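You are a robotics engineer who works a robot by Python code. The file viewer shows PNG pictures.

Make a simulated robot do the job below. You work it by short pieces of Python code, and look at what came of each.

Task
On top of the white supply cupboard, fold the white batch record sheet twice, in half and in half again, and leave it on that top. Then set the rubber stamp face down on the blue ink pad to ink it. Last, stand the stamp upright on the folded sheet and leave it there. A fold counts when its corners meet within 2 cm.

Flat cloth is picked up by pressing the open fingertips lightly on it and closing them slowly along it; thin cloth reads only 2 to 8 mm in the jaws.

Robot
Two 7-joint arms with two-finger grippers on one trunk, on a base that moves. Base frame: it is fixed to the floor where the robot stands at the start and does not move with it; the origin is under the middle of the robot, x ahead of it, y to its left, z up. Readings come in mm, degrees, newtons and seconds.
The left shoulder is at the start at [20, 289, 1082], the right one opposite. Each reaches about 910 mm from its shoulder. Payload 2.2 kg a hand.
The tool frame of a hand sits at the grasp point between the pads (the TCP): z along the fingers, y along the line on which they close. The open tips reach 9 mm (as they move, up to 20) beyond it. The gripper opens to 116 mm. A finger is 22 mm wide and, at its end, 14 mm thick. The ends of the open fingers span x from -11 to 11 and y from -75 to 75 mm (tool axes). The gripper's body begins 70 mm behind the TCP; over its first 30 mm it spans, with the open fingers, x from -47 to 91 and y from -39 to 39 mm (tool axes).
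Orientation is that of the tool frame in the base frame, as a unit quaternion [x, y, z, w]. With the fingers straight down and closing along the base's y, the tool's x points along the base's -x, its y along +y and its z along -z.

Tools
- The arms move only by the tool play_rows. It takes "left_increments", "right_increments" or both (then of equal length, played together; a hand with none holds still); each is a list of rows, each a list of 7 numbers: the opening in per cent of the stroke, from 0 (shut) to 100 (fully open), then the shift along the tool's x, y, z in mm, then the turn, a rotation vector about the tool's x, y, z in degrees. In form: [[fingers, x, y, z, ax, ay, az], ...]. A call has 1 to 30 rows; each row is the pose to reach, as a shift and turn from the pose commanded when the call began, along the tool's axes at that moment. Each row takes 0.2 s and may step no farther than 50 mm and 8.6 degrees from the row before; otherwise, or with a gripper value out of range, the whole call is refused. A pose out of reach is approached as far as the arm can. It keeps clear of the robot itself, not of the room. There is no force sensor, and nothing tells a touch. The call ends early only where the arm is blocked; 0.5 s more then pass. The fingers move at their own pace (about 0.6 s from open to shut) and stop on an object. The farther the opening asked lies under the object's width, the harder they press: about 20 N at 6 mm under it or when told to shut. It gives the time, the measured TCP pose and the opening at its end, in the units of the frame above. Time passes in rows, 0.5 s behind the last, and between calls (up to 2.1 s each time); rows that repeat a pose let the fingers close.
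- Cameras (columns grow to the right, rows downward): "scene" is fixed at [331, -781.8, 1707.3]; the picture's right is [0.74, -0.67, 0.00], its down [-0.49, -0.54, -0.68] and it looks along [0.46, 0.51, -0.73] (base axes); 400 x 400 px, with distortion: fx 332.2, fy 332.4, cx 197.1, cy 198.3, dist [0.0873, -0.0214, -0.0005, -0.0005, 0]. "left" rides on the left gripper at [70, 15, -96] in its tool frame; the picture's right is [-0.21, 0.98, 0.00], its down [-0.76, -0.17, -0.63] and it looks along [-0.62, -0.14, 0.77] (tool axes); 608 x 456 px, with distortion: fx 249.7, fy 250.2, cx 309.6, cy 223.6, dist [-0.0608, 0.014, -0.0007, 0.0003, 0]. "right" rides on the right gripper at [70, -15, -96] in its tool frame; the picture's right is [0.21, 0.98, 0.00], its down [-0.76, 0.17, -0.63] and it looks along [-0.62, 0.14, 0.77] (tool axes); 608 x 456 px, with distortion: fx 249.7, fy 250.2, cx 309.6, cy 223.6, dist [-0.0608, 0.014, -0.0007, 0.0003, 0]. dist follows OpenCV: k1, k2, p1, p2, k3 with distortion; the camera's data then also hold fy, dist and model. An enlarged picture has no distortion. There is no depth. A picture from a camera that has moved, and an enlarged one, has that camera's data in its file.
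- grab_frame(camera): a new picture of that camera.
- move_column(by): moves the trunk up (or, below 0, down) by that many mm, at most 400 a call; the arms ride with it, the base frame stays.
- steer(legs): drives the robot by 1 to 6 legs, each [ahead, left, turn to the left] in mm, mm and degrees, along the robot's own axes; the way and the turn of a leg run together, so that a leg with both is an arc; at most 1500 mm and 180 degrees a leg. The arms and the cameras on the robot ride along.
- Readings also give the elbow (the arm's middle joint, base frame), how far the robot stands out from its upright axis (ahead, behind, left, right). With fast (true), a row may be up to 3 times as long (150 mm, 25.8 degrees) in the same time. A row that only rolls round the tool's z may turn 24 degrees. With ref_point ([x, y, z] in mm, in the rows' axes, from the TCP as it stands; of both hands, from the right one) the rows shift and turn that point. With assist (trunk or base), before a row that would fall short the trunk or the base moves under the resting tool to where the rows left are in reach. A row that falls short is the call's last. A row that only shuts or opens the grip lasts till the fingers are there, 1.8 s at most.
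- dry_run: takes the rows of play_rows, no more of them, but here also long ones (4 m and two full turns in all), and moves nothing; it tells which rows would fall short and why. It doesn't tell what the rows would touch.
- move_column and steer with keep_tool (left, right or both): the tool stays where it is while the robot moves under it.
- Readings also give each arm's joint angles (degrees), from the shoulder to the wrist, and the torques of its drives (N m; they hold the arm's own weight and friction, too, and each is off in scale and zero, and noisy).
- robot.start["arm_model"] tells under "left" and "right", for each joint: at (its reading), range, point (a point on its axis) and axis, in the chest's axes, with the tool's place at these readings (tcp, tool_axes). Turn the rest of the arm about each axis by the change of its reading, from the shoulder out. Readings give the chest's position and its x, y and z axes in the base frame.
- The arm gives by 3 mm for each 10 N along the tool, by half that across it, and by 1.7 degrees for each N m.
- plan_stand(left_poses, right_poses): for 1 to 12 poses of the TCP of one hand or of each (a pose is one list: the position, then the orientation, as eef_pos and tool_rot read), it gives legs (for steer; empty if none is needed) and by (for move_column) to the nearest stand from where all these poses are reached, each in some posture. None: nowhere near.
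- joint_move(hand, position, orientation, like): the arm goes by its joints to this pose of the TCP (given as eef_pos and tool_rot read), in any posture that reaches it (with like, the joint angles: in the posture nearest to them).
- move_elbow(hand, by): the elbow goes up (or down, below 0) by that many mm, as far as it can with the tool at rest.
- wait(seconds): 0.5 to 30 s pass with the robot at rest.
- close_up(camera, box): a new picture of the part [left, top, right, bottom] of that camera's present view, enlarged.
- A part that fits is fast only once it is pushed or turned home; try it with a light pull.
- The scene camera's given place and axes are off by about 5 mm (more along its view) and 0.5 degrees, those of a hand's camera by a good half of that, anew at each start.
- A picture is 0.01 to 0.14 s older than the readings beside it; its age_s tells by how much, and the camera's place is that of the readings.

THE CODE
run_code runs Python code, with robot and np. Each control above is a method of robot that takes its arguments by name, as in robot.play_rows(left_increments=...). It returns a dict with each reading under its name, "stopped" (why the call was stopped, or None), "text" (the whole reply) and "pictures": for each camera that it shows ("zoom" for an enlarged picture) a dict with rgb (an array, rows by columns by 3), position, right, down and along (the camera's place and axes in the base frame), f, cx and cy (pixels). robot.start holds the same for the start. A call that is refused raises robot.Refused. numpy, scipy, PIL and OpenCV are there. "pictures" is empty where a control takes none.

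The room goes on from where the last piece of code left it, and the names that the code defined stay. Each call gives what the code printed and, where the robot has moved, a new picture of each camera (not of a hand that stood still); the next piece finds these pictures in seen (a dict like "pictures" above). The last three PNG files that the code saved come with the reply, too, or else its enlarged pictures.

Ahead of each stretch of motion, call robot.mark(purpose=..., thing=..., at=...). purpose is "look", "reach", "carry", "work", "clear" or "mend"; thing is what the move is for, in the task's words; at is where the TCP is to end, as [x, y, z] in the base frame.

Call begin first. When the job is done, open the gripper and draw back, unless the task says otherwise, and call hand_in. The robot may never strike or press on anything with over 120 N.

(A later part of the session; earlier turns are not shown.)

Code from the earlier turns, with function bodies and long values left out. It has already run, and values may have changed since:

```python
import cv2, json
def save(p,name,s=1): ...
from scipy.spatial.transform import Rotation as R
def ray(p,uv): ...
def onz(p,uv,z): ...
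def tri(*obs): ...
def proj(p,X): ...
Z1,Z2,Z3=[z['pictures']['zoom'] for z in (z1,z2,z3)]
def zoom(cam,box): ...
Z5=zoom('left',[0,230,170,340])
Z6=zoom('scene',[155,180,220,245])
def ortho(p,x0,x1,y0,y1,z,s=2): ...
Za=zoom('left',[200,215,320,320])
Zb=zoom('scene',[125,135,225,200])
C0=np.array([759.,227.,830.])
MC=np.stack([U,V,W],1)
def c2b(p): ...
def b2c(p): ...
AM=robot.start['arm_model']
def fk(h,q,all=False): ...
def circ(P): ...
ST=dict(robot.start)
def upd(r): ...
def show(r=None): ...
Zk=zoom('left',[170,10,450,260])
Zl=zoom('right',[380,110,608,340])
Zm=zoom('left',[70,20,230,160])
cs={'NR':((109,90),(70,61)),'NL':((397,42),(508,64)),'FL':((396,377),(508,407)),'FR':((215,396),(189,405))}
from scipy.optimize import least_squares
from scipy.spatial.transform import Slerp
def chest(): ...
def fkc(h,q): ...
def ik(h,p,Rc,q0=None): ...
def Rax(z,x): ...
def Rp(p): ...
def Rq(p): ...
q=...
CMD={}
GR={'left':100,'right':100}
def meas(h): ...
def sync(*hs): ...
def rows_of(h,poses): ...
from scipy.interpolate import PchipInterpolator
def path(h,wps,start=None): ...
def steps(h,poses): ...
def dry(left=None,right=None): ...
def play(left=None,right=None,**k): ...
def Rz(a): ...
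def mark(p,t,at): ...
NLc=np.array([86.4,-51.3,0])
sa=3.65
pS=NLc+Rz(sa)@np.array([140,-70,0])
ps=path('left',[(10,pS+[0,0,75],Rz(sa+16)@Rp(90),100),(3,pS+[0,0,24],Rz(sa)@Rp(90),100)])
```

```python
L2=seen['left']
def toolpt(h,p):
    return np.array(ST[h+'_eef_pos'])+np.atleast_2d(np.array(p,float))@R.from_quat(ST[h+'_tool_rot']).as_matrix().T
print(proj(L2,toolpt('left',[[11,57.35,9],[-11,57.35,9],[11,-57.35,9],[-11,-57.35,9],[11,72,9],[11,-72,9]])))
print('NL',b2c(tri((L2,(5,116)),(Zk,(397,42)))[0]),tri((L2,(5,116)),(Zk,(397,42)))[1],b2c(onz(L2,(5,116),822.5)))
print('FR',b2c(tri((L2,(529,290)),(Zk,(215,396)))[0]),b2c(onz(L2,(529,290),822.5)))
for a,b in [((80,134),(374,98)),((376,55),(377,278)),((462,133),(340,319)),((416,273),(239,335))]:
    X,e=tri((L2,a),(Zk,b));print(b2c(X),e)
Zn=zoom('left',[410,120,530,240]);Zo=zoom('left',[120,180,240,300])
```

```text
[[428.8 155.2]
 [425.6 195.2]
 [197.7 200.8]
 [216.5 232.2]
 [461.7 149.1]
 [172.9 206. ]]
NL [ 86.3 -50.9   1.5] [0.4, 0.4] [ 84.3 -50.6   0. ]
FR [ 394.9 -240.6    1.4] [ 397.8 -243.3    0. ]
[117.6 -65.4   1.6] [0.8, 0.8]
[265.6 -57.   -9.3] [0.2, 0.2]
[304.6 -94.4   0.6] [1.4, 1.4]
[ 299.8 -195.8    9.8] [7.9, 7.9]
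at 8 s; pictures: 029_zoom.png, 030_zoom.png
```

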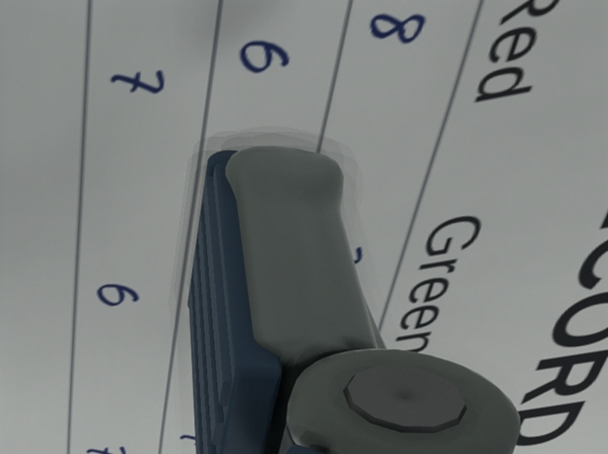

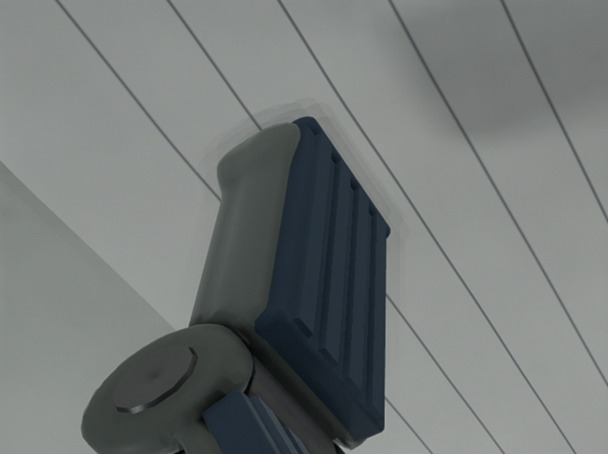

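```python
def ray_tool(h,p,uv):
    o,d=ray(p,uv);Rt=R.from_quat(ST[h+'_tool_rot']).as_matrix()
    return Rt.T@(o-np.array(ST[h+'_eef_pos'])),Rt.T@d
def onx(h,p,uv,x):
    o,d=ray_tool(h,p,uv);return o+d*(x-o[0])/d[0]
print(ray_tool('left',L2,(300,200))[0])
for p,uv,x in [(Zn,(210,155),11),(Zn,(190,303),-11),(Zn,(280,146),11),(Zn,(338,165),11),(Zn,(275,365),11),(Zo,(308,116),11),(Zo,(391,232),-11),(Zo,(220,165),11),(Zo,(258,322),11),(Zo,(384,430),-11),(Zn,(406,397),15),(Zo,(156,377),15)]:
    print(uv,onx('left',p,uv,x))
```

```text
[ 68.3  14.3 -97. ]
(210, 155) [11.  62.7  2.4]
(190, 303) [-11.   63.3   3.3]
(280, 146) [11.  70.   1.4]
(338, 165) [11. 73. -5.]
(275, 365) [ 11.   52.5 -35.1]
(308, 116) [ 11.  -65.3   2.8]
(391, 232) [-11.  -64.7   2.6]
(220, 165) [ 11.  -74.3  -5.2]
(258, 322) [ 11.  -53.4 -35.8]
(384, 430) [-11.  -52.1 -33.9]
(406, 397) [ 15.   56.4 -45.2]
(156, 377) [ 15.  -56.5 -45.1]
at 8 s; pictures: none, as the robot has not moved
```

```python
mark('reach','batch record sheet',pS+[0,0,7])
Rs0=Rz(sa)@Rp(90)
play(left=[(pS+[0,0,z],Rs0,100) for z in (17,12,9,7)]);show()
```

```text
left meas-cmd [-2.6 -1.3  1.7] [-0.2  0.1  0. ]
left c [ 227.9 -113.5    8.7] z [-0.002, -0.003, -1.0] x [-0.064, 0.998, -0.003] gap 114.7 elbow [-56.5 -66.9 402.8]
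   q [105.1, 3.4, 21.6, 57.4, -27.8, -52.1, -74.3] tau [23.9, 0.87, 2.29, -8.88, -0.13, 0.19, 0.01]
right c [ 135.5 -580.6  202.8] z [-0.002, -0.0, -1.0] x [-0.989, -0.145, 0.002] gap 114.3 elbow [-125.4 -631.3  634.6]
   q [149.5, -6.0, 3.1, 105.2, 5.2, -43.9, 2.0] tau [14.97, 0.78, -0.98, -5.61, 0.01, 0.13, -0.09]
t 9.3 stopped None chest [-381.9 -417.7  337.6]
at 9 s; pictures: scene, left
```

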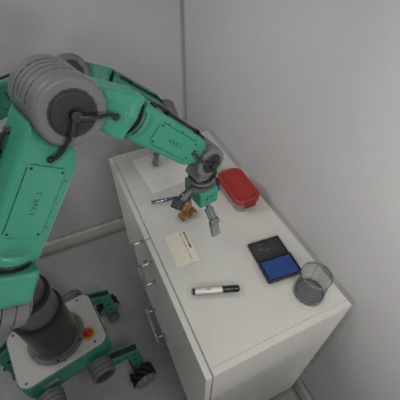

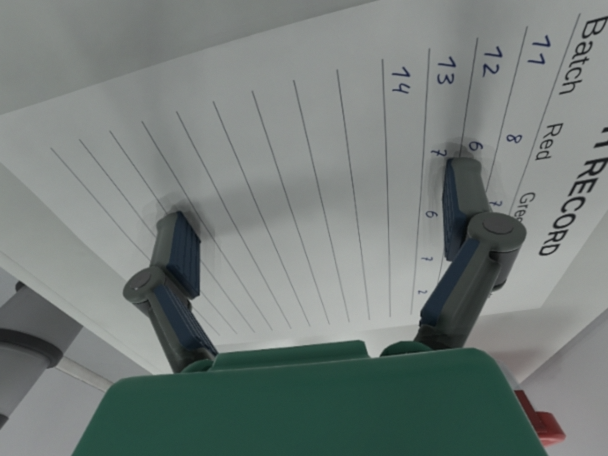

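```python
mark('reach','batch record sheet',pS+[0,0,4])
play(left=[(pS+[0,0,z],Rs0,100) for z in (5,4)]);show()
Zn=zoom('left',[410,120,530,240]);Zo=zoom('left',[120,180,240,300])
```

```text
left meas-cmd [-1.3  0.7  4.2] [-0.2 -0.   0. ]
left c [ 229.2 -111.6    8.2] z [0.0, -0.003, -1.0] x [-0.064, 0.998, -0.003] gap 114.7 elbow [-55.1 -69.9 402.4]
   q [104.8, 3.3, 21.6, 57.0, -27.8, -52.1, -74.4] tau [22.19, 1.15, 2.24, -9.62, -0.01, 0.07, 0.06]
right c [ 135.2 -580.7  203. ] z [-0.002, -0.0, -1.0] x [-0.989, -0.145, 0.002] gap 114.3 elbow [-125.4 -631.3  634.6]
   q [149.5, -6.0, 3.1, 105.2, 5.2, -43.9, 2.0] tau [14.38, 0.62, -0.93, -5.58, 0.04, 0.16, -0.08]
t 9.8 stopped None chest [-382.4 -417.8  337.7]
at 10 s; pictures: scene, 034_zoom.png, 035_zoom.png
```

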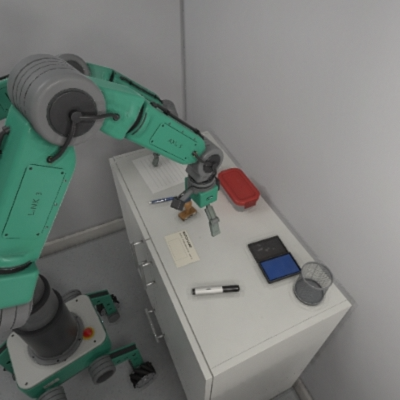

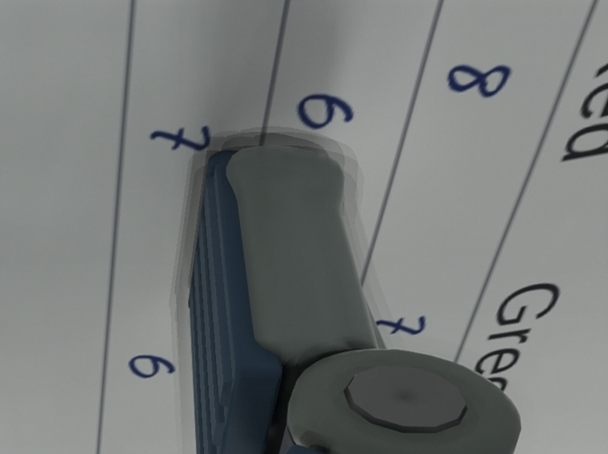

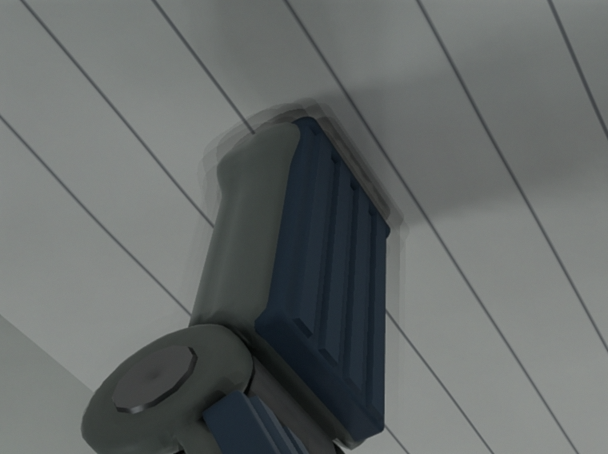

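```python
pE=np.array([110.5,-31,4.]);p0=CMD['left'][0].copy()
mark('carry','batch record sheet',pE)
ps=[(p0+(pE-p0)*s,Rz(sa*(1-s))@Rp(90),100) for s in (0.04,0.11,0.2,0.29,0.35)]
play(left=ps);show()
```

```text
left meas-cmd [-1.8  0.1  2.7] [-0.1 -0.1 -0. ]
left c [186.8 -83.7   6.7] z [0.002, -0.001, -1.0] x [-0.041, 0.999, -0.001] gap 114.7 elbow [-71.7 -39.6 439.6]
   q [110.7, 7.8, 19.1, 71.3, -29.9, -44.5, -74.1] tau [20.53, 1.25, 2.71, -7.65, -0.15, 0.03, -0.07]
right c [ 135.2 -580.8  202.9] z [-0.002, -0.0, -1.0] x [-0.989, -0.145, 0.002] gap 114.3 elbow [-123.1 -630.9  635.1]
   q [149.5, -6.0, 3.1, 105.1, 5.2, -44.0, 2.0] tau [14.75, 0.46, -0.95, -5.59, 0.03, 0.2, -0.07]
t 11.2 stopped None chest [-381.9 -417.3  337.3]
at 11 s; pictures: scene, left
```

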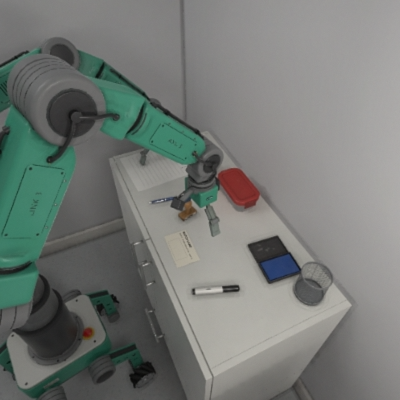

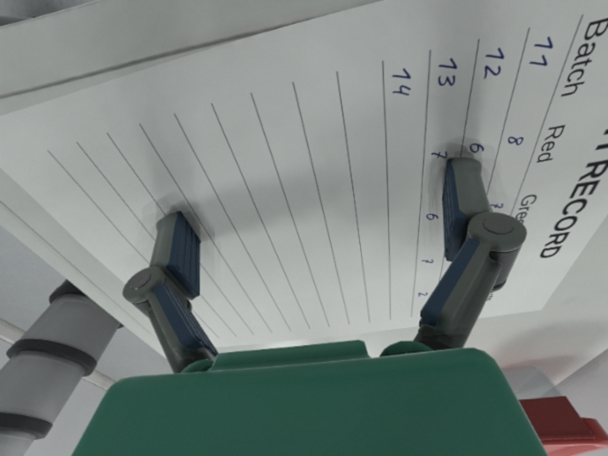

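```python
ps=[(p0+(pE-p0)*s+[0,0,0.5],Rz(sa*(1-s))@Rp(90),100) for s in (0.42,0.52,0.62,0.72,0.82,0.9,0.96,1.0)]
play(left=ps);show()
```

```text
left meas-cmd [-2.3 -1.2  2.6] [-0.2 -0.   0.2]
left c [108.2 -32.2   7.1] z [0.0, -0.003, -1.0] x [-0.004, 1.0, -0.003] gap 114.7 elbow [-102.1    4.6  486.4]
   q [119.1, 14.9, 12.9, 90.8, -34.5, -33.6, -75.1] tau [19.29, -0.36, 1.82, -5.21, -0.11, 0.09, 0.05]
right c [ 135.3 -580.5  202.9] z [-0.002, -0.0, -1.0] x [-0.989, -0.145, 0.002] gap 114.3 elbow [-123.1 -630.9  635.1]
   q [149.4, -6.0, 3.0, 105.1, 5.2, -44.0, 2.0] tau [14.91, 0.46, -0.83, -5.42, 0.01, 0.16, -0.09]
t 13.3 stopped None chest [-382.1 -417.   337.2]
at 13 s; pictures: scene, left
```

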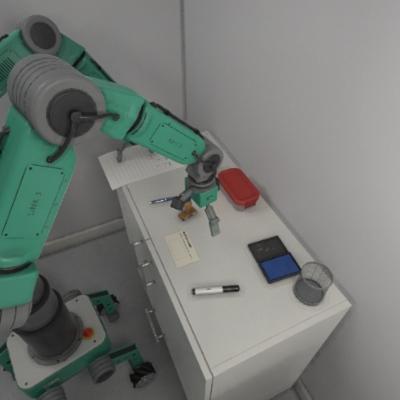

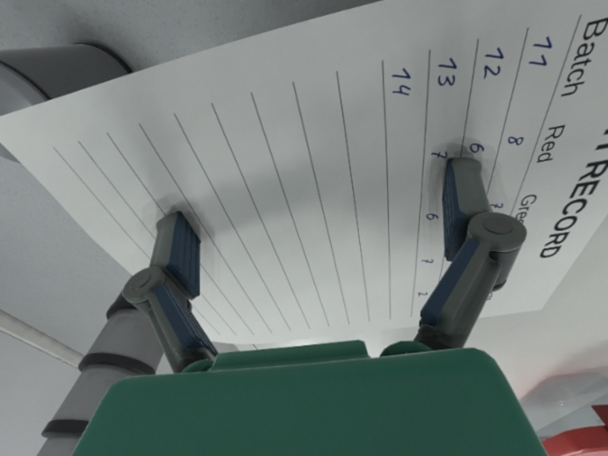

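```python
L3=seen['left'];S3=seen['scene']
Zp=zoom('scene',[90,130,170,210]);Zq=zoom('left',[0,60,260,360]);Zr=zoom('right',[480,110,608,300])
```

```text
at 13 s; pictures: 041_zoom.png, 042_zoom.png, 043_zoom.png
```

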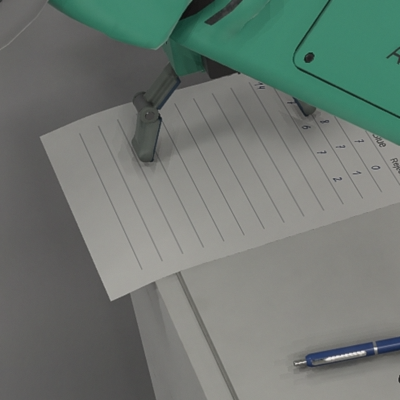

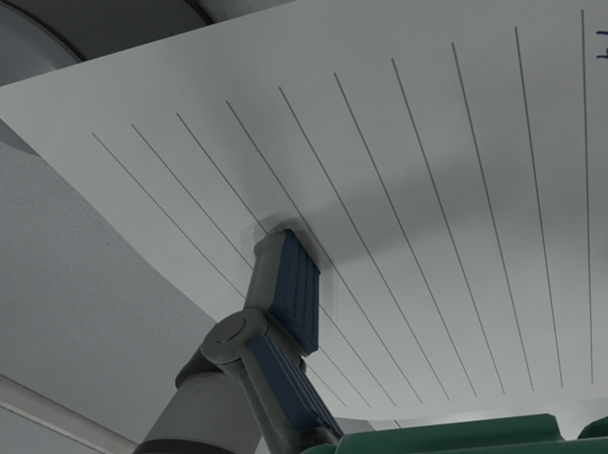

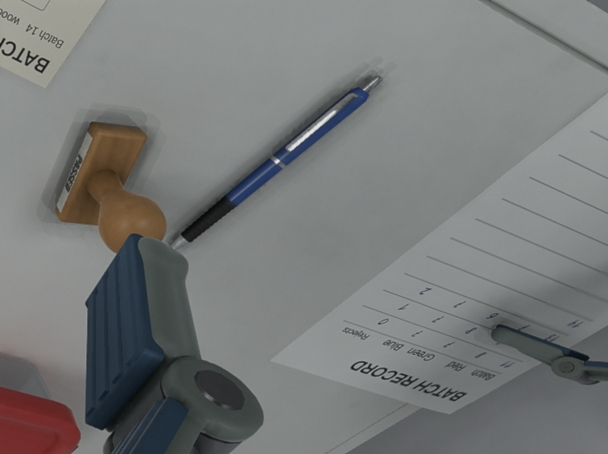

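```python
from scipy.optimize import minimize
import matplotlib; matplotlib.use('Agg'); import matplotlib.pyplot as plt
```

```text
Traceback (most recent call last):
  File "code20", line 3, in <module>
    import matplotlib; matplotlib.use('Agg'); import matplotlib.pyplot as plt
    ^^^^^^^^^^^^^^^^^
ModuleNotFoundError: No module named 'matplotlib'
at 13 s; pictures: none, as the robot has not moved
```

```python
from scipy.optimize import minimize
ref={'NR':[99.3,-260.6,0],'NL':[86.3,-51,0],'FL':[381.4,-32.8,0],'FR':[394.8,-240.8,0]}
obs=[(Zb,(111,303),ref['NR']),(Zb,(27,173),ref['NL']),(Zb,(282,86),ref['FL']),(Zb,(384,200),ref['FR']),(Z1,(22,96),[7.6,2.6,-2.5]),(Z1,(269,27),[455.7,2.2,0]),(Z6,(198,144),[166.4,-405.4,65.5])]
def adj(p,x):
    Q=R.from_rotvec(np.radians(x[3:])).as_matrix();q=dict(p);q['position']=np.array(p['position'])+x[:3]
    for k in('right','down','along'): q[k]=Q@np.array(p[k])
    return q
def res(x,obs,sp=6,sr=.5):
    o=[]
    for p,uv,X in obs:
        a,d=ray(adj(p,x),uv);e=c2b(X)-a;o+=list(e-d*(e@d))
    return np.r_[o,x[:3]/sp,x[3:]/sr]
xs=least_squares(res,np.zeros(6),args=(obs,)).x;print(np.round(xs,2).tolist(),res(xs,obs))
def SC(p): return adj(p,xs)
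def onc(p,uv,z=0): return b2c(onz(p,uv,C0[2]+z))
def tric(*o):
    X,e=tri(*o);return b2c(X),e
print('NL',tric((SC(Zp),(40,137)),(L3,(0,116))),'NR',onc(SC(Zp),(110,301),-3),onc(SC(Zp),(110,301),-8))
print('box',[onc(SC(Z1),u,55) for u in [(294,137),(340,118),(399,185),(350,214)]],[onc(Zk,u,55) for u in [(90,378),(131,430)]],[onc(Zk,u,0) for u in [(100,360),(135,395)]])
print('right cam FR',onc(Zr,(272,360)),'FL',onc(Zr,(452,413)),'left cam FR',onc(L3,(541,309)))
```

```text
[-5.7, 7.72, 2.07, -0.66, -0.39, -0.38] [ 0.4 -2.  -1.5  0.3  0.2  0.3  0.4 -1.4 -1.1  1.  -1.6 -0.4 -0.4  0.1
 -0.1 -0.3  1.6  1.3 -1.4  3.5  1.5 -1.   1.3  0.3 -1.3 -0.8 -0.8]
NL (array([-28.3,  39.4, -12.9]), [1.2, 1.2]) NR [ -30.3 -176.6   -3. ] [ -29.8 -171.5   -8. ]
box [array([ 330.7, -321.7,   55. ]), array([ 412.3, -314.3,   55. ]), array([ 416.5, -467.9,   55. ]), array([ 327.9, -485.2,   55. ])] [array([ 319.3, -339.1,   55. ]), array([ 390.6, -322. ,   55. ])] [array([ 335.8, -355.8,    0. ]), array([ 387.1, -333.4,    0. ])]
right cam FR [ 261.5 -175.     0. ] FL [258.1  26.4   0. ] left cam FR [ 267.8 -171.3    0. ]
at 13 s; pictures: none, as the robot has not moved
```

```python
def elast(tip,pitch,th0,Ltot=297.,N=12,Leg=61.,far=267.,grip=28.):
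    # chain from the far edge (pinned) to the jaws; angle 0 = running toward -u, positive = upward
    l=Ltot/N;D=Leg**3;aj=np.radians(pitch)
    tip=np.array(tip,float);dirj=np.array([-np.cos(aj),np.sin(aj)]);end=tip+grip*dirj
    def pts(t):
        a=np.r_[t,aj];return np.vstack([[far,0],np.c_[far-l*np.cumsum(np.cos(a)),l*np.cumsum(np.sin(a))]])
    def E(t):
        a=np.r_[t,aj];P=pts(t)
        return (D/l*np.sum(np.diff(a)**2)/2+l*P[:,1].sum()+300*np.sum(np.minimum(P[:,1],0)**2)+300*P[2,1]**2+300*np.sum((P[-1]-end)**2))/1e4
    s=minimize(E,th0,method='BFGS');P=pts(s.x)
    F=-600*(P[-1]-end)/Ltot
    return s.x,P,F,np.degrees(np.diff(np.r_[s.x,aj]))
def draw(shapes,name):
    im=np.full((500,900,3),255,np.uint8);f=lambda p:(int(p[0]*2.4+150),int(470-p[1]*2.4))
    cv2.line(im,f((6,0)),f((320,0)),(0,0,0),1)
    for i,P in enumerate(shapes):
        c=tuple(int(a) for a in cv2.applyColorMap(np.uint8([[i*255//max(1,len(shapes)-1)]]),cv2.COLORMAP_JET)[0,0])
        for a,b in zip(P,P[1:]): cv2.line(im,f(a),f(b),c,2);cv2.circle(im,f(b),3,c,-1)
    save(im,name)
t=np.zeros(11);sh=[]
for tip,pt in [((-2,3),15),((3,30),30),((15,60),48),((35,88),66),((65,110),84),((100,122),100),((140,120),110),((175,105),115),((205,80),115),((225,55),115),((237,35),115),((243,20),115),((250,5),115)]:
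    t,P,F,b=elast(tip,pt,t);sh.append(P);print(tip,pt,'F/weight',np.round(F,2).tolist(),np.round(b).astype(int))
draw(sh,'o.png')
```

```text
(-2, 3) 15 F/weight [-0.21, 0.16] [0 0 0 0 0 0 0 0 2 6 8]
(3, 30) 30 F/weight [-0.41, 0.45] [0 0 0 0 0 2 6 7 7 5 3]
(15, 60) 48 F/weight [-0.33, 0.55] [0 0 0 0 5 8 9 9 8 6 4]
(35, 88) 66 F/weight [-0.13, 0.54] [ 0  0  0  3  9 12 12 11  9  6  4]
(65, 110) 84 F/weight [0.05, 0.46] [ 0  0  0  4 13 18 18 15 10  6  2]
(100, 122) 100 F/weight [0.15, 0.37] [ 0  0  0  4 17 24 23 18 10  4 -1]
(140, 120) 110 F/weight [0.23, 0.21] [ 0  0  0  2 23 34 32 21  9 -1 -9]
(175, 105) 115 F/weight [0.24, 0.04] [  0   0   0   1  26  44  41  24   7  -8 -19]
(205, 80) 115 F/weight [0.17, -0.14] [  0   0  -1   1  31  55  49  26   3 -17 -32]
(225, 55) 115 F/weight [0.09, -0.22] [  0   0  -1   2  40  65  52  24  -2 -24 -42]
(237, 35) 115 F/weight [-0.0, -0.27] [  0   0  -1   5  48  72  52  21  -6 -29 -48]
(243, 20) 115 F/weight [-0.09, -0.29] [  0   0   0  10  54  76  51  19  -8 -33 -52]
(250, 5) 115 F/weight [-0.18, -0.27] [  0   0   0  19  62  77  47  15 -12 -37 -56]
at 13 s; pictures: o.png
```

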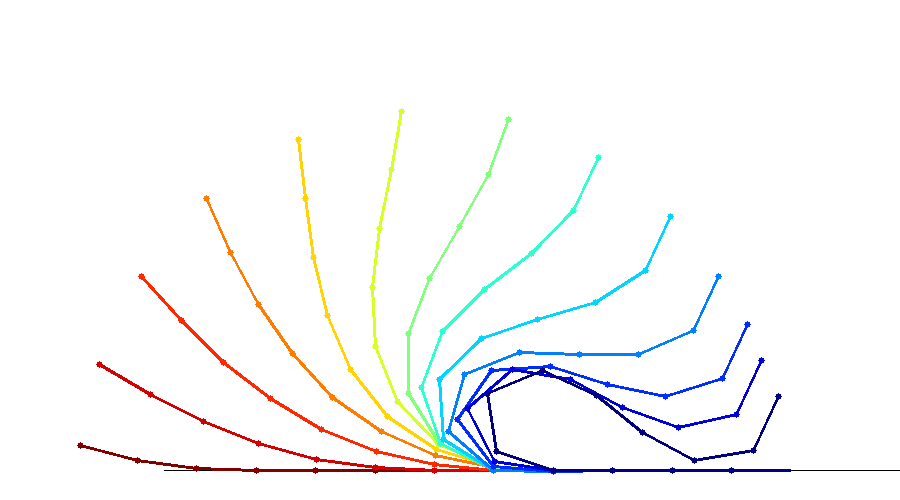

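```python
def Rh(head,pitch,side=1):  # right hand: heading, pitch below the horizontal; camera on the near side
    a=np.radians(head);b=np.radians(pitch)
    return Rax([np.cos(a)*np.cos(b),np.sin(a)*np.cos(b),-np.sin(b)],[-side*np.sin(a),side*np.cos(a),0])
def tcp(tip,Rc,e=19.): return np.array(tip,float)-e*Rc[:,2]
sync('right')
pl=path('left',[(2,[108,-32,35],Rp(88),100),(5,[25,-52,85],Rp(54),70),(4,[-58,-67,48],Rp(26),48),(3,[-68,-67,6],Rp(16),45)])
pr=path('right',[(6,[180,-380,165],Rh(88,68),40),(5,[210,-200,85],Rh(85,48),0),(3,[215,-160,38],Rh(85,45),0)])
for h,ps in (('left',pl),('right',pr)):
    q=None
    for p,Rc,g in ps[1::3]+ps[-1:]:
        q,e,el=ik(h,p,Rc,q);print(h,p,q,round(e,1),el)
t=dry(pl,pr)
```

```text
left [108. -32.  35.] [122.6  15.2  12.5  93.  -34.8 -33.2 -74.8] 0.0 [-111.3    4.5  502.5]
left [ 66.6 -42.6  73.4] [135.9   4.8  -1.5 118.5 -29.3   5.3 -73.6] 0.0 [-141.5  -58.3  576.8]
left [  2.7 -56.5  81.3] [134.1  -0.5  -7.1 140.1 -16.9  50.  -84.8] 0.0 [-128.9  -87.3  569.1]
left [-58. -67.  48.] [105.3   4.8  -7.9 142.  -18.3 103.2 -94.4] 20.1 [-60.2 -42.7 404.1]
left [-68. -67.   6.] [  93.3   18.2    0.5  137.1  -27.3  113.  -110.9] 0.0 [-82.   33.5 326.6]
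left [-68. -67.   6.] [  93.3   18.2    0.5  137.1  -27.3  113.  -110.9] 0.0 [-82.1  33.6 326.6]
right [ 151.3 -515.5  196.2] [144.4  -6.1   7.8  98.1  10.7 -44.2   5.8] 0.0 [ -97.5 -622.9  614.1]
right [ 173.2 -414.5  174. ] [136.1  -7.6  14.7  88.8  18.4 -40.6  10.8] 0.0 [ -64.5 -604.8  576.7]
right [ 194.1 -300.7  137.8] [123.9 -11.1  21.5  75.5  24.3 -34.7  12.7] 0.0 [ -29.1 -574.   512.4]
right [ 210. -200.   85.] [107.5 -15.1  27.5  57.8  27.6 -29.3   9.7] 0.0 [  -4.1 -542.8  416.2]
right [ 215. -160.   38.] [ 95.7 -19.9  26.2  42.4  27.  -31.2   9.8] 0.0 [  -9.4 -515.3  344.1]
right [ 215. -160.   38.] [ 95.7 -19.9  26.2  42.3  27.  -31.2   9.8] 0.0 [  -9.4 -515.3  344.1]
left 14 max step [27.7  7. ]
right 14 max step [44.8  4.1]
left hand would fall short: row 9, 10, 11, 12, 13, 14 (row 9: joint 4 at its end (1 is at the shoulder); short by 12.0 mm and 3.0 degrees; another posture of the arm reaches the last pose; with assist the robot looks for a place from which the rows are in reach)
at 13 s; pictures: scene
```

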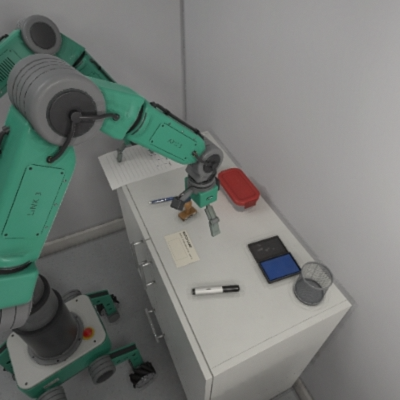

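```python
g1=tcp([-3,-67,-1],Rp(26))
pl=path('left',[(2,[106,-33,36],Rp(87),100),(3,[48,-50,66],Rp(67),100),(3,[-10,-64,54],Rp(47),100),(2,[-22,-67,22],Rp(33),90),(2,g1,Rp(26),70)])
for p,Rc,g in pl:
    hw=64*g/100
    print(p,round(np.linalg.norm(p-208*Rc[:,2]-[-404,-128,339])),'lower tip',p+8*Rc[:,2]-hw*Rc[:,1],'upper',p+8*Rc[:,2]+hw*Rc[:,1])
t=dry(pl)
if 'every row' in t:
    mark('reach','near edge of the batch record sheet',g1)
    play(pl);show()
```

```text
[109.2 -31.6  21.7] 528 lower tip [ 45.4 -31.6  12. ] upper [173.4 -31.6  15.3]
[106. -33.  36.] 517 lower tip [ 42.5 -33.   24.7] upper [170.3 -33.   31.4]
[ 93.6 -37.   49.3] 479 lower tip [ 31.8 -37.   30.7] upper [158.  -37.   52.2]
[ 70.8 -43.7  61. ] 432 lower tip [ 11.6 -43.7  35.3] upper [134.4 -43.7  71.3]
[ 48. -50.  66.] 388 lower tip [ -7.8 -50.   33.6] upper [110.  -50.   83.6]
[ 26.3 -55.4  64.4] 348 lower tip [-25.3 -55.4  25.7] upper [ 85.9 -55.4  89.1]
[  4.7 -60.5  60.1] 314 lower tip [-42.1 -60.5  15.7] upper [ 61.  -60.5  91.5]
[-10. -64.  54.] 292 lower tip [-51.4 -64.    4.5] upper [ 42.3 -64.   91.8]
[-18.2 -66.   38.8] 288 lower tip [-51.2 -66.  -12.9] upper [ 27.  -66.   80.3]
[-22. -67.  22.] 297 lower tip [-46.7 -67.  -30.7] upper [ 16.1 -67.   66. ]
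[-21.8 -67.   12.9] 307 lower tip [-40.  -67.  -35.6] upper [ 10.4 -67.   53.5]
[-20.1 -67.    7.3] 317 lower tip [-32.5 -67.  -36.4] upper [  6.8 -67.   44.1]
left 12 max step [26.5  7. ]
every row is in reach
left meas-cmd [-2.5  0.6  2.2] [ 0.1 -0.1 -0.1]
left c [-22.6 -66.4   9.5] z [0.9, -0.001, -0.437] x [0.002, 1.0, 0.002] gap 79.7 elbow [ -49.1 -114.4  392.3]
   q [103.6, -6.7, -9.9, 137.4, -8.8, 98.9, -83.2] tau [15.2, 0.84, -1.14, 3.45, 0.09, 1.08, 0.04]
right c [ 135.4 -580.3  203. ] z [-0.002, -0.0, -1.0] x [-0.989, -0.145, 0.002] gap 114.3 elbow [-123.1 -630.9  635.1]
   q [149.3, -6.0, 3.0, 105.0, 5.2, -43.9, 2.0] tau [14.71, 0.37, -0.91, -5.72, 0.03, 0.1, -0.07]
t 16.1 stopped None chest [-382.2 -416.9  337.8]
at 16 s; pictures: scene, left
```

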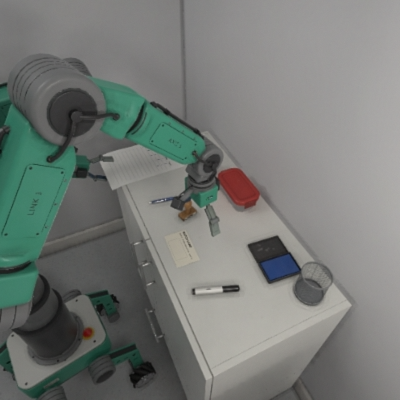

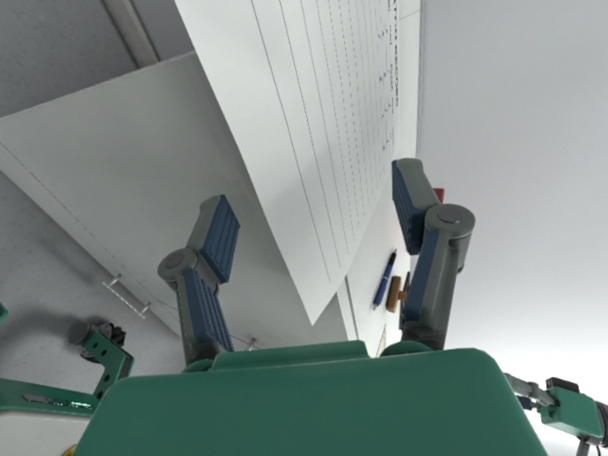

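```python
L4=seen['left'];S4=seen['scene']
Zs=zoom('scene',[75,130,155,210])
print('NR',tric((L4,(312,325)),(SC(Zp),(110,301))))
# near edge seen by the left camera, cut with the plane u=-30
def onu(p,uv,u):
    o,d=ray(p,uv);o=b2c(o);d=MC.T@d;return o+d*(u-o[0])/d[0]
def onv(p,uv,v):
    o,d=ray(p,uv);o=b2c(o);d=MC.T@d;return o+d*(v-o[1])/d[1]
print([onu(L4,uv,-30) for uv in [(175,0),(215,97),(250,180),(280,250),(312,325)]])
print('door corner',onv(L4,(194,52),3),'door top edge',onv(L4,(0,118),3))
for uv,x in [((393,160),10),((391,197),-10),((222,195),10),((240,226),-10),((420,208),10),((198,250),10),((410,252),-10),((227,281),-10)]: print(uv,onx('left',L4,uv,x))
```

```text
NR (array([ -30.5, -171.9,   -8. ]), [0.8, 0.8])
[array([-30. ,  16.6, -10.9]), array([-30. , -11.7, -10.7]), array([-30. , -46.9, -10.3]), array([-30. , -91.7,  -9.8]), array([ -30. , -175. ,   -9.5])]
door corner [-28.3   3.  -13.8] door top edge [ -20.7    3.  -309.9]
(393, 160) [10.  44.  12.7]
(391, 197) [-10.   42.5  11.6]
(222, 195) [ 10.  -41.8  11.1]
(240, 226) [-10.  -39.7   9.4]
(420, 208) [ 10.   43.5 -25.6]
(198, 250) [ 10.  -40.3 -28.4]
(410, 252) [-10.   40.3 -27.2]
(227, 281) [-10.  -37.1 -28.5]
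at 16 s; pictures: 049_zoom.png
```

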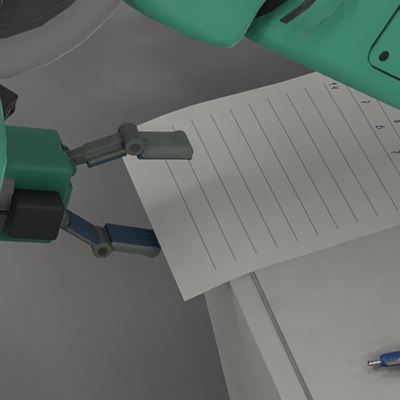

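```python
g1b=g1+[4,0,-2]
mark('reach','near edge of the batch record sheet',g1b)
play([(g1+(g1b-g1)*s,Rp(26),g) for s,g in [(0.5,50),(1,30),(1,15),(1,5),(1,0)]]);show()
Zs=zoom('scene',[75,130,155,210])
```

```text
left meas-cmd [-2.3 -0.7  3.2] [-0.2  0.1 -0.1]
left c [-18.4 -67.7   8.5] z [0.898, -0.003, -0.44] x [0.002, 1.0, -0.003] gap 1.6 elbow [ -48.2 -114.2  392.1]
   q [103.7, -6.7, -9.9, 136.7, -8.8, 97.9, -82.8] tau [15.01, -0.13, -1.16, 2.92, 0.05, 0.93, -0.06]
right c [ 135.5 -580.5  202.8] z [-0.002, -0.0, -1.0] x [-0.989, -0.145, 0.002] gap 114.3 elbow [-123.1 -630.9  635.1]
   q [149.3, -6.0, 3.0, 105.0, 5.2, -43.9, 2.0] tau [15.04, 0.75, -0.97, -5.45, 0.02, 0.17, -0.09]
t 17.8 stopped None chest [-382.4 -417.2  337.8]
at 18 s; pictures: scene, left, 051_zoom.png
```

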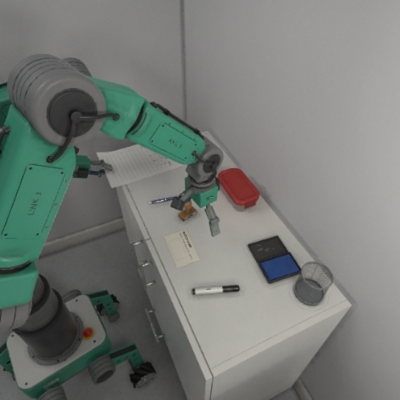

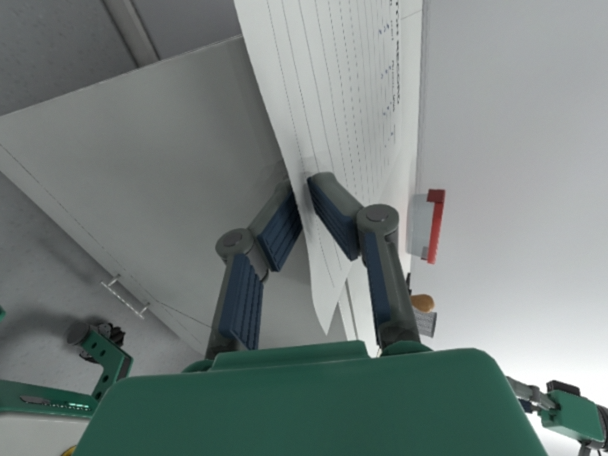

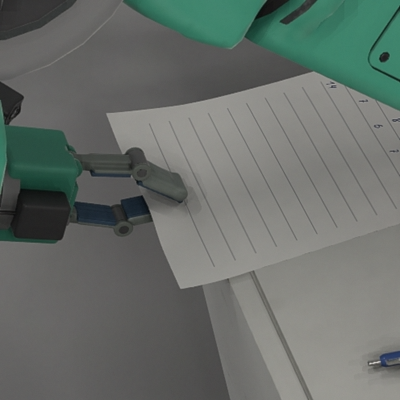

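```python
L5=seen['left']
Zt=zoom('left',[230,150,390,290])
for uv,x in [((308,179),10),((314,212),-10),((290,182),10),((303,225),-10),((360,222),10),((258,238),10),((378,212),14),((231,238),14)]: print(uv,onx('left',L5,uv,x))
print('NR',tric((L5,(326,335)),(SC(Zs),(181,289))),'NL',onv(SC(Zs),(106,113),38))
```

```text
(308, 179) [10.   0.4 13. ]
(314, 212) [-10.   -0.7  12.6]
(290, 182) [10.  -8.7 13.6]
(303, 225) [-10.   -6.6   3.2]
(360, 222) [ 10.   19.8 -25.6]
(258, 238) [ 10. -19. -25.]
(378, 212) [ 14.   26.2 -26.7]
(231, 238) [ 14.  -27.8 -27.3]
NR (array([ -30.8, -170.3,    2.8]), [1.2, 1.2]) NL [-30.4  38.   15. ]
at 20 s; pictures: 053_zoom.png
```

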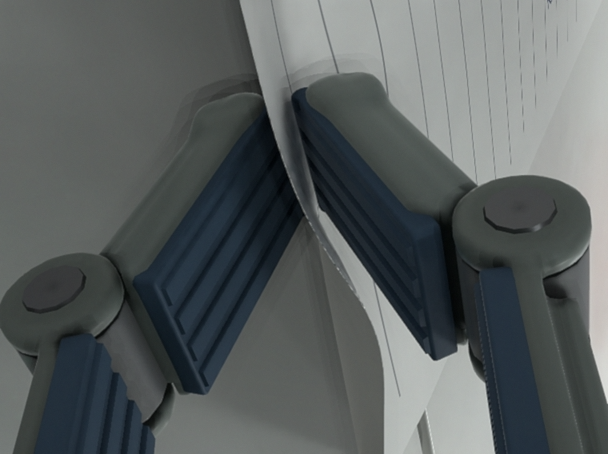

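```python
def Lt(u,z,p,v=-67,g=0,n=2): return (n,tcp([u,v,z],Rp(p),16),Rp(p),g)
pl=path('left',[Lt(1,24,41,n=4),Lt(3,60,59,n=4),Lt(6,88,71,n=3),Lt(9,102,78,n=3)])
pr=path('right',[(6,[175,-380,165],Rh(88,70),40),(5,[205,-200,88],Rh(85,53),0),(3,[210,-168,45],Rh(85,50),0)])
t=dry(pl,pr)
if 'every row' in t:
    mark('work','first fold of the batch record sheet',pl[-1][0])
    play(pl,pr);show()
```

```text
left 14 max step [10.8  4.5]
right 14 max step [45.5  3.8]
every row is in reach
left meas-cmd [-2.7 -0.4  1.5] [-0.2  0.1 -0. ]
right meas-cmd [-2.2  0.9  0.6] [ 0.  -0.2  0.1]
left c [  3.  -67.4 119.2] z [0.206, -0.003, -0.978] x [0.001, 1.0, -0.003] gap 1.6 elbow [-195.6  -51.8  624. ]
   q [147.3, 7.8, 3.6, 126.9, -36.7, -10.5, -64.8] tau [14.57, 0.4, 1.72, -6.71, 0.0, 0.23, -0.01]
right c [ 207.8 -167.1   45.6] z [0.057, 0.641, -0.766] x [-0.996, 0.086, -0.003] gap 0.0 elbow [ -11.7 -513.8  375. ]
   q [100.8, -20.0, 26.1, 48.2, 21.1, -30.5, 16.7] tau [20.06, 0.58, 1.82, -6.13, 0.33, 0.3, -0.05]
t 26.8 stopped None chest [-383.  -416.2  338.1]
at 27 s; pictures: scene, right, left
```

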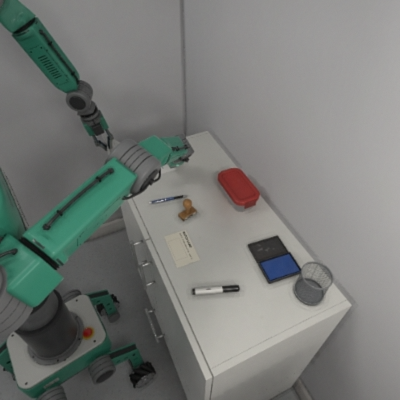

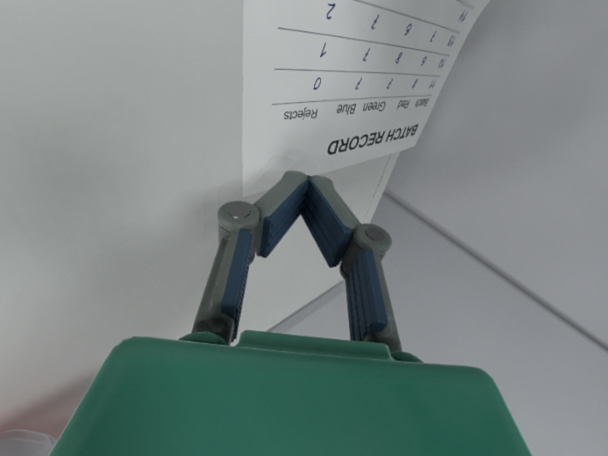

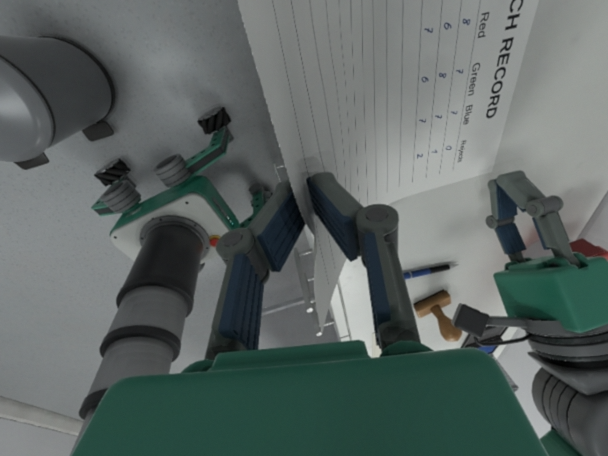

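```python
L6=seen['left'];R6=seen['right']
Zu=zoom('left',[400,90,608,260]);Zv=zoom('right',[200,100,440,280])
print('FR left cam',onc(L6,(492,172)),'far edge',onc(L6,(539,0)),'right cam',onc(R6,(243,196)),onc(R6,(243,0)),'FL',onc(R6,(415,146)))
print(tric((L6,(492,172)),(R6,(243,196))))
```

```text
FR left cam [ 232.8 -176.3    0. ] far edge [235.4 -18.8   0. ] right cam [ 224.6 -177.3    0. ] [ 133.5 -175.6    0. ] FL [228.3  22.1   0. ]
(array([ 229.1, -175.5,   -0.6]), [3.0, 3.0])
at 29 s; pictures: 057_zoom.png, 058_zoom.png
```

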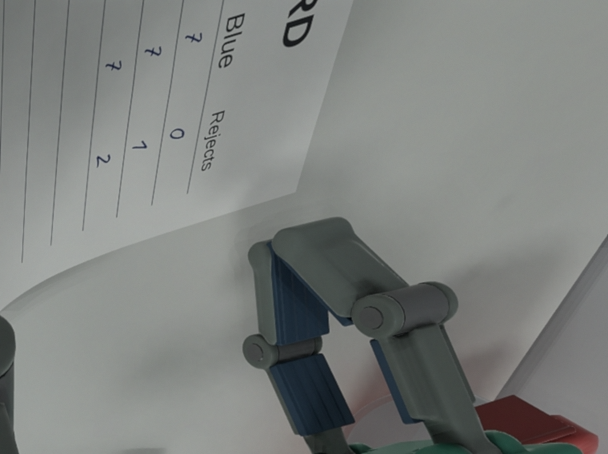

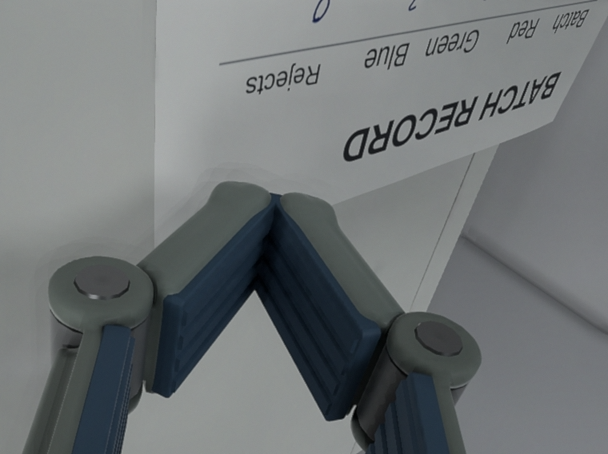

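```python
print(proj(Zu,c2b([198.6,-157.2,34.9])))
hold=np.array([220,-167,16.]);Rr=Rh(85,50)
prs=[([216,-167.5,32],Rr,0),([220,-167,22],Rr,0),([220,-167,18],Rr,0),(hold,Rr,0)]
pl=[(*CMD['left'],0)]*3+path('left',[Lt(32,113,86,n=3),Lt(68,121,97,n=3),Lt(106,118,104,n=3),Lt(140,104,107,n=3)])
pr=prs+[prs[-1]]*(len(pl)-len(prs))
t=dry(pl,pr)
if 'every row' in t:
    mark('work','first fold of the batch record sheet',pl[-1][0])
    play(pl,pr);show()
```

```text
[[263.2 242. ]]
left 15 max step [14.   3.7]
right 15 max step [14.3  0. ]
every row is in reach
left meas-cmd [-0.9  0.8  1.5] [-0.3  0.2  0.1]
right meas-cmd [-2.8 -1.1  0.6] [ 0.  -0.1  0.1]
left c [143.8 -66.2 120.8] z [-0.296, -0.006, -0.955] x [-0.002, 1.0, -0.006] gap 1.6 elbow [-91.  -34.4 489.2]
   q [119.7, 9.3, 19.6, 69.3, -23.4, -72.0, -81.7] tau [22.84, 0.43, 2.74, -9.67, -0.02, -0.19, -0.11]
right c [ 217.2 -168.1   16.6] z [0.056, 0.641, -0.766] x [-0.996, 0.085, -0.001] gap 0.0 elbow [ -12.  -511.9  338.5]
   q [94.9, -21.0, 24.3, 40.8, 20.1, -32.8, 16.4] tau [19.81, -0.3, 1.51, -6.28, 0.26, 0.43, -0.07]
t 35.2 stopped None chest [-381.4 -414.2  337.4]
at 35 s; pictures: scene, right, left
```

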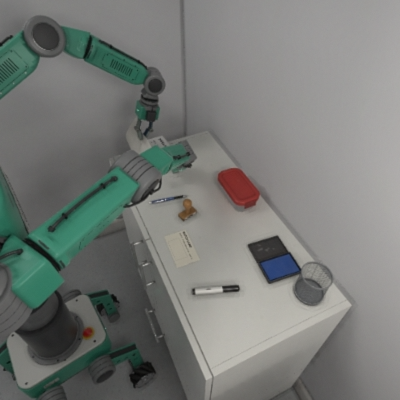

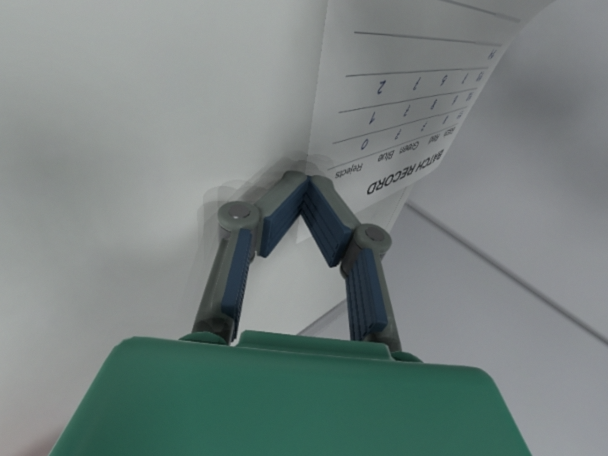

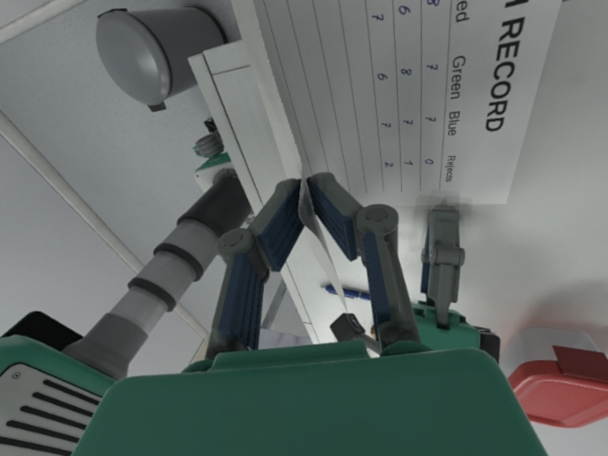

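```python
L7=seen['left'];R7=seen['right'];S7=seen['scene']
Zu=zoom('left',[380,140,540,280]);Zv=zoom('right',[220,110,400,260]);Zw=zoom('scene',[110,100,200,190])
print('FR left cam',onc(L7,(508,203)),'far edge',onc(L7,(562,0)),'right edge',onc(L7,(370,207)),'right cam',onc(R7,(296,243)),onc(R7,(312,120)),onc(R7,(328,0)))
```

```text
FR left cam [ 271.5 -151.6    0. ] far edge [264.6 -14.2   0. ] right edge [ 151.5 -157.5    0. ] right cam [ 260.2 -157.4    0. ] [ 179.8 -160.3    0. ] [ 139.1 -161.8    0. ]
at 38 s; pictures: 062_zoom.png, 063_zoom.png, 064_zoom.png
```

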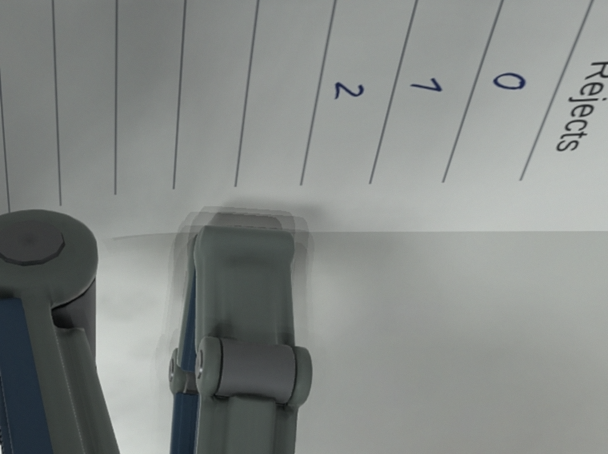

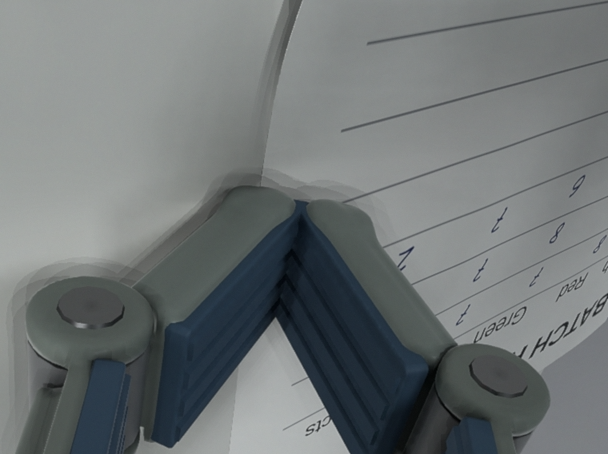

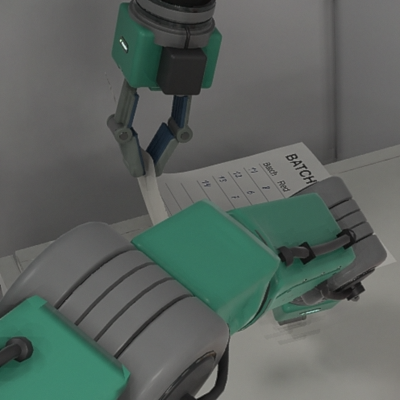

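```python
Rr=Rh(80,49)
pr=[([220,-165,23],Rh(84,50),0),([220,-156,25],Rh(82,49.5),0),([221,-148,22],Rr,0),([221,-147,16],Rr,0),([221,-147,12.5],Rr,0)]
t=dry(right=pr)
if 'every row' in t:
    mark('mend','hold down the batch record sheet',pr[-1][0])
    play(right=pr);show()
```

```text
right 5 max step [9.2 2.1]
every row is in reach
right meas-cmd [-2.7 -0.7  5.3] [ 0.1  0.  -0. ]
left c [143.4 -65.5 120.5] z [-0.294, -0.005, -0.956] x [-0.003, 1.0, -0.004] gap 1.4 elbow [-92.  -33.  494.5]
   q [119.6, 9.3, 19.6, 69.4, -23.5, -71.8, -81.7] tau [21.82, 0.03, 2.62, -10.56, -0.07, -0.13, 0.0]
right c [ 218.3 -147.7   17.8] z [0.114, 0.648, -0.753] x [-0.985, 0.174, 0.001] gap 0.0 elbow [ -19.6 -503.   328. ]
   q [92.9, -22.9, 25.4, 37.6, 16.1, -29.4, 24.3] tau [16.77, 0.33, 0.55, -4.59, -0.1, 0.1, -0.1]
t 40.3 stopped None chest [-381.8 -414.6  340. ]
at 40 s; pictures: scene, right
```

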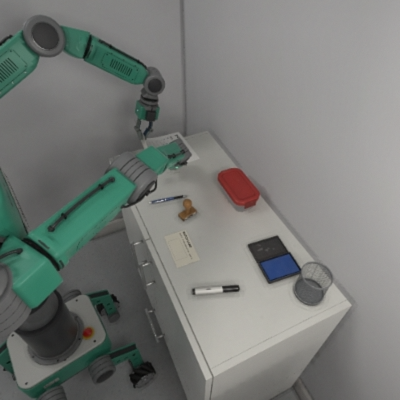

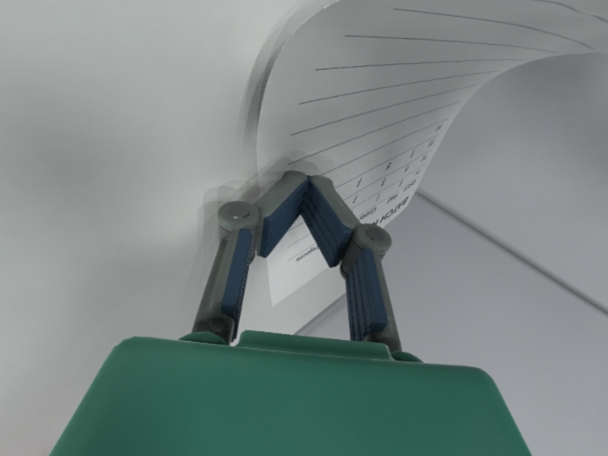

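```python
def grab(c): return robot.grab_frame(camera=c)['pictures'][c]
L8=grab('left');R8=seen['right'];S8=seen['scene']
save(L8,'l.png',1.5)
Zw=zoom('scene',[110,100,210,200]);save(Zw,'s.png',1.5)
print('right cam FR',onc(R8,(272,306)),'FL',onc(R8,(409,207)))
```

```text
right cam FR [ 332.3 -159.     0. ] FL [326.4  40.2   0. ]
at 43 s; pictures: l.png, s.png
```

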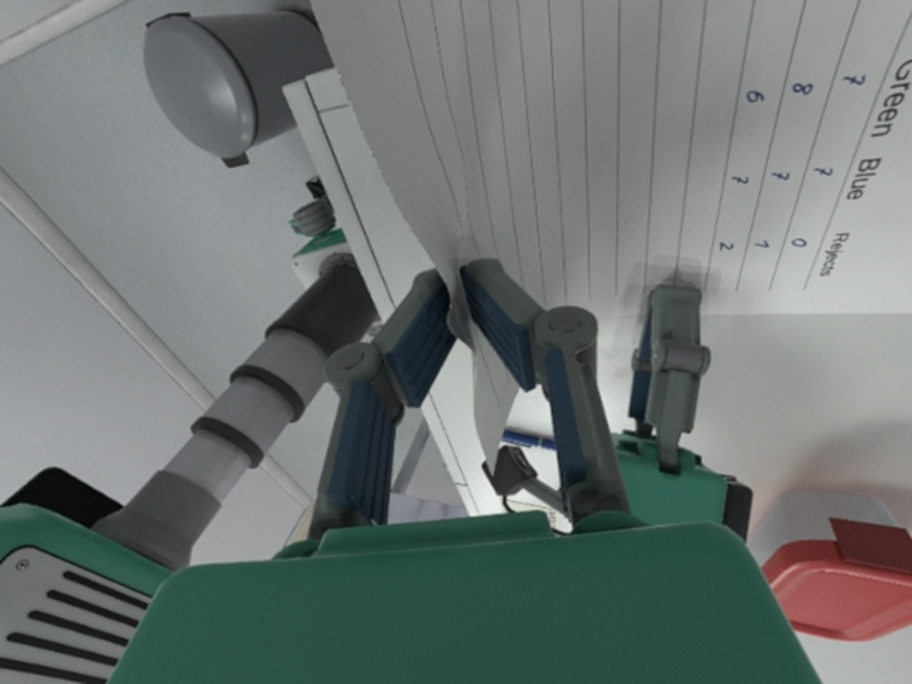

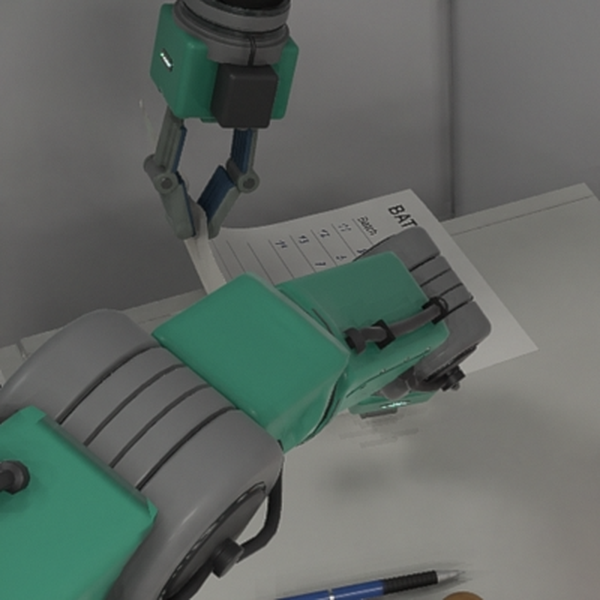

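```python
pl=[(*CMD['left'],0)]+path('left',[Lt(110,107,102,n=2),Lt(55,107,92,n=3),Lt(15,103,83,n=3),Lt(5,102,81,n=2)])
pr=path('right',[(2,[221,-147,27],Rr,0),(9,[213,-162,27],Rr,0)])
t=dry(pl,pr)
if 'every row' in t:
    mark('mend','draw the batch record sheet back',pl[-1][0])
    play(pl,pr);show()
```

```text
left 11 max step [20.4  3.3]
right 11 max step [9.4 0. ]
every row is in reach
left meas-cmd [-2.5 -0.1  0.9] [-0.5  0.2  0.2]
right meas-cmd [-1.7 -2.2  2.9] [ 0.1  0.3 -0.1]
left c [ -0.1 -67.1 118.7] z [0.152, -0.009, -0.988] x [-0.003, 1.0, -0.01] gap 1.4 elbow [-194.1  -38.7  620.4]
   q [146.7, 9.8, 5.1, 125.3, -36.5, -15.6, -65.5] tau [15.18, -0.54, 1.74, -7.23, -0.1, 0.18, -0.07]
right c [ 211.3 -164.2   29.9] z [0.111, 0.648, -0.754] x [-0.985, 0.175, 0.006] gap 0.0 elbow [ -12.8 -518.7  360.5]
   q [98.4, -19.5, 28.4, 48.5, 17.0, -24.9, 22.0] tau [20.23, 0.17, 2.09, -5.97, 0.29, 0.35, -0.03]
t 48.2 stopped None chest [-381.9 -414.4  339.8]
at 48 s; pictures: scene, right, left
```

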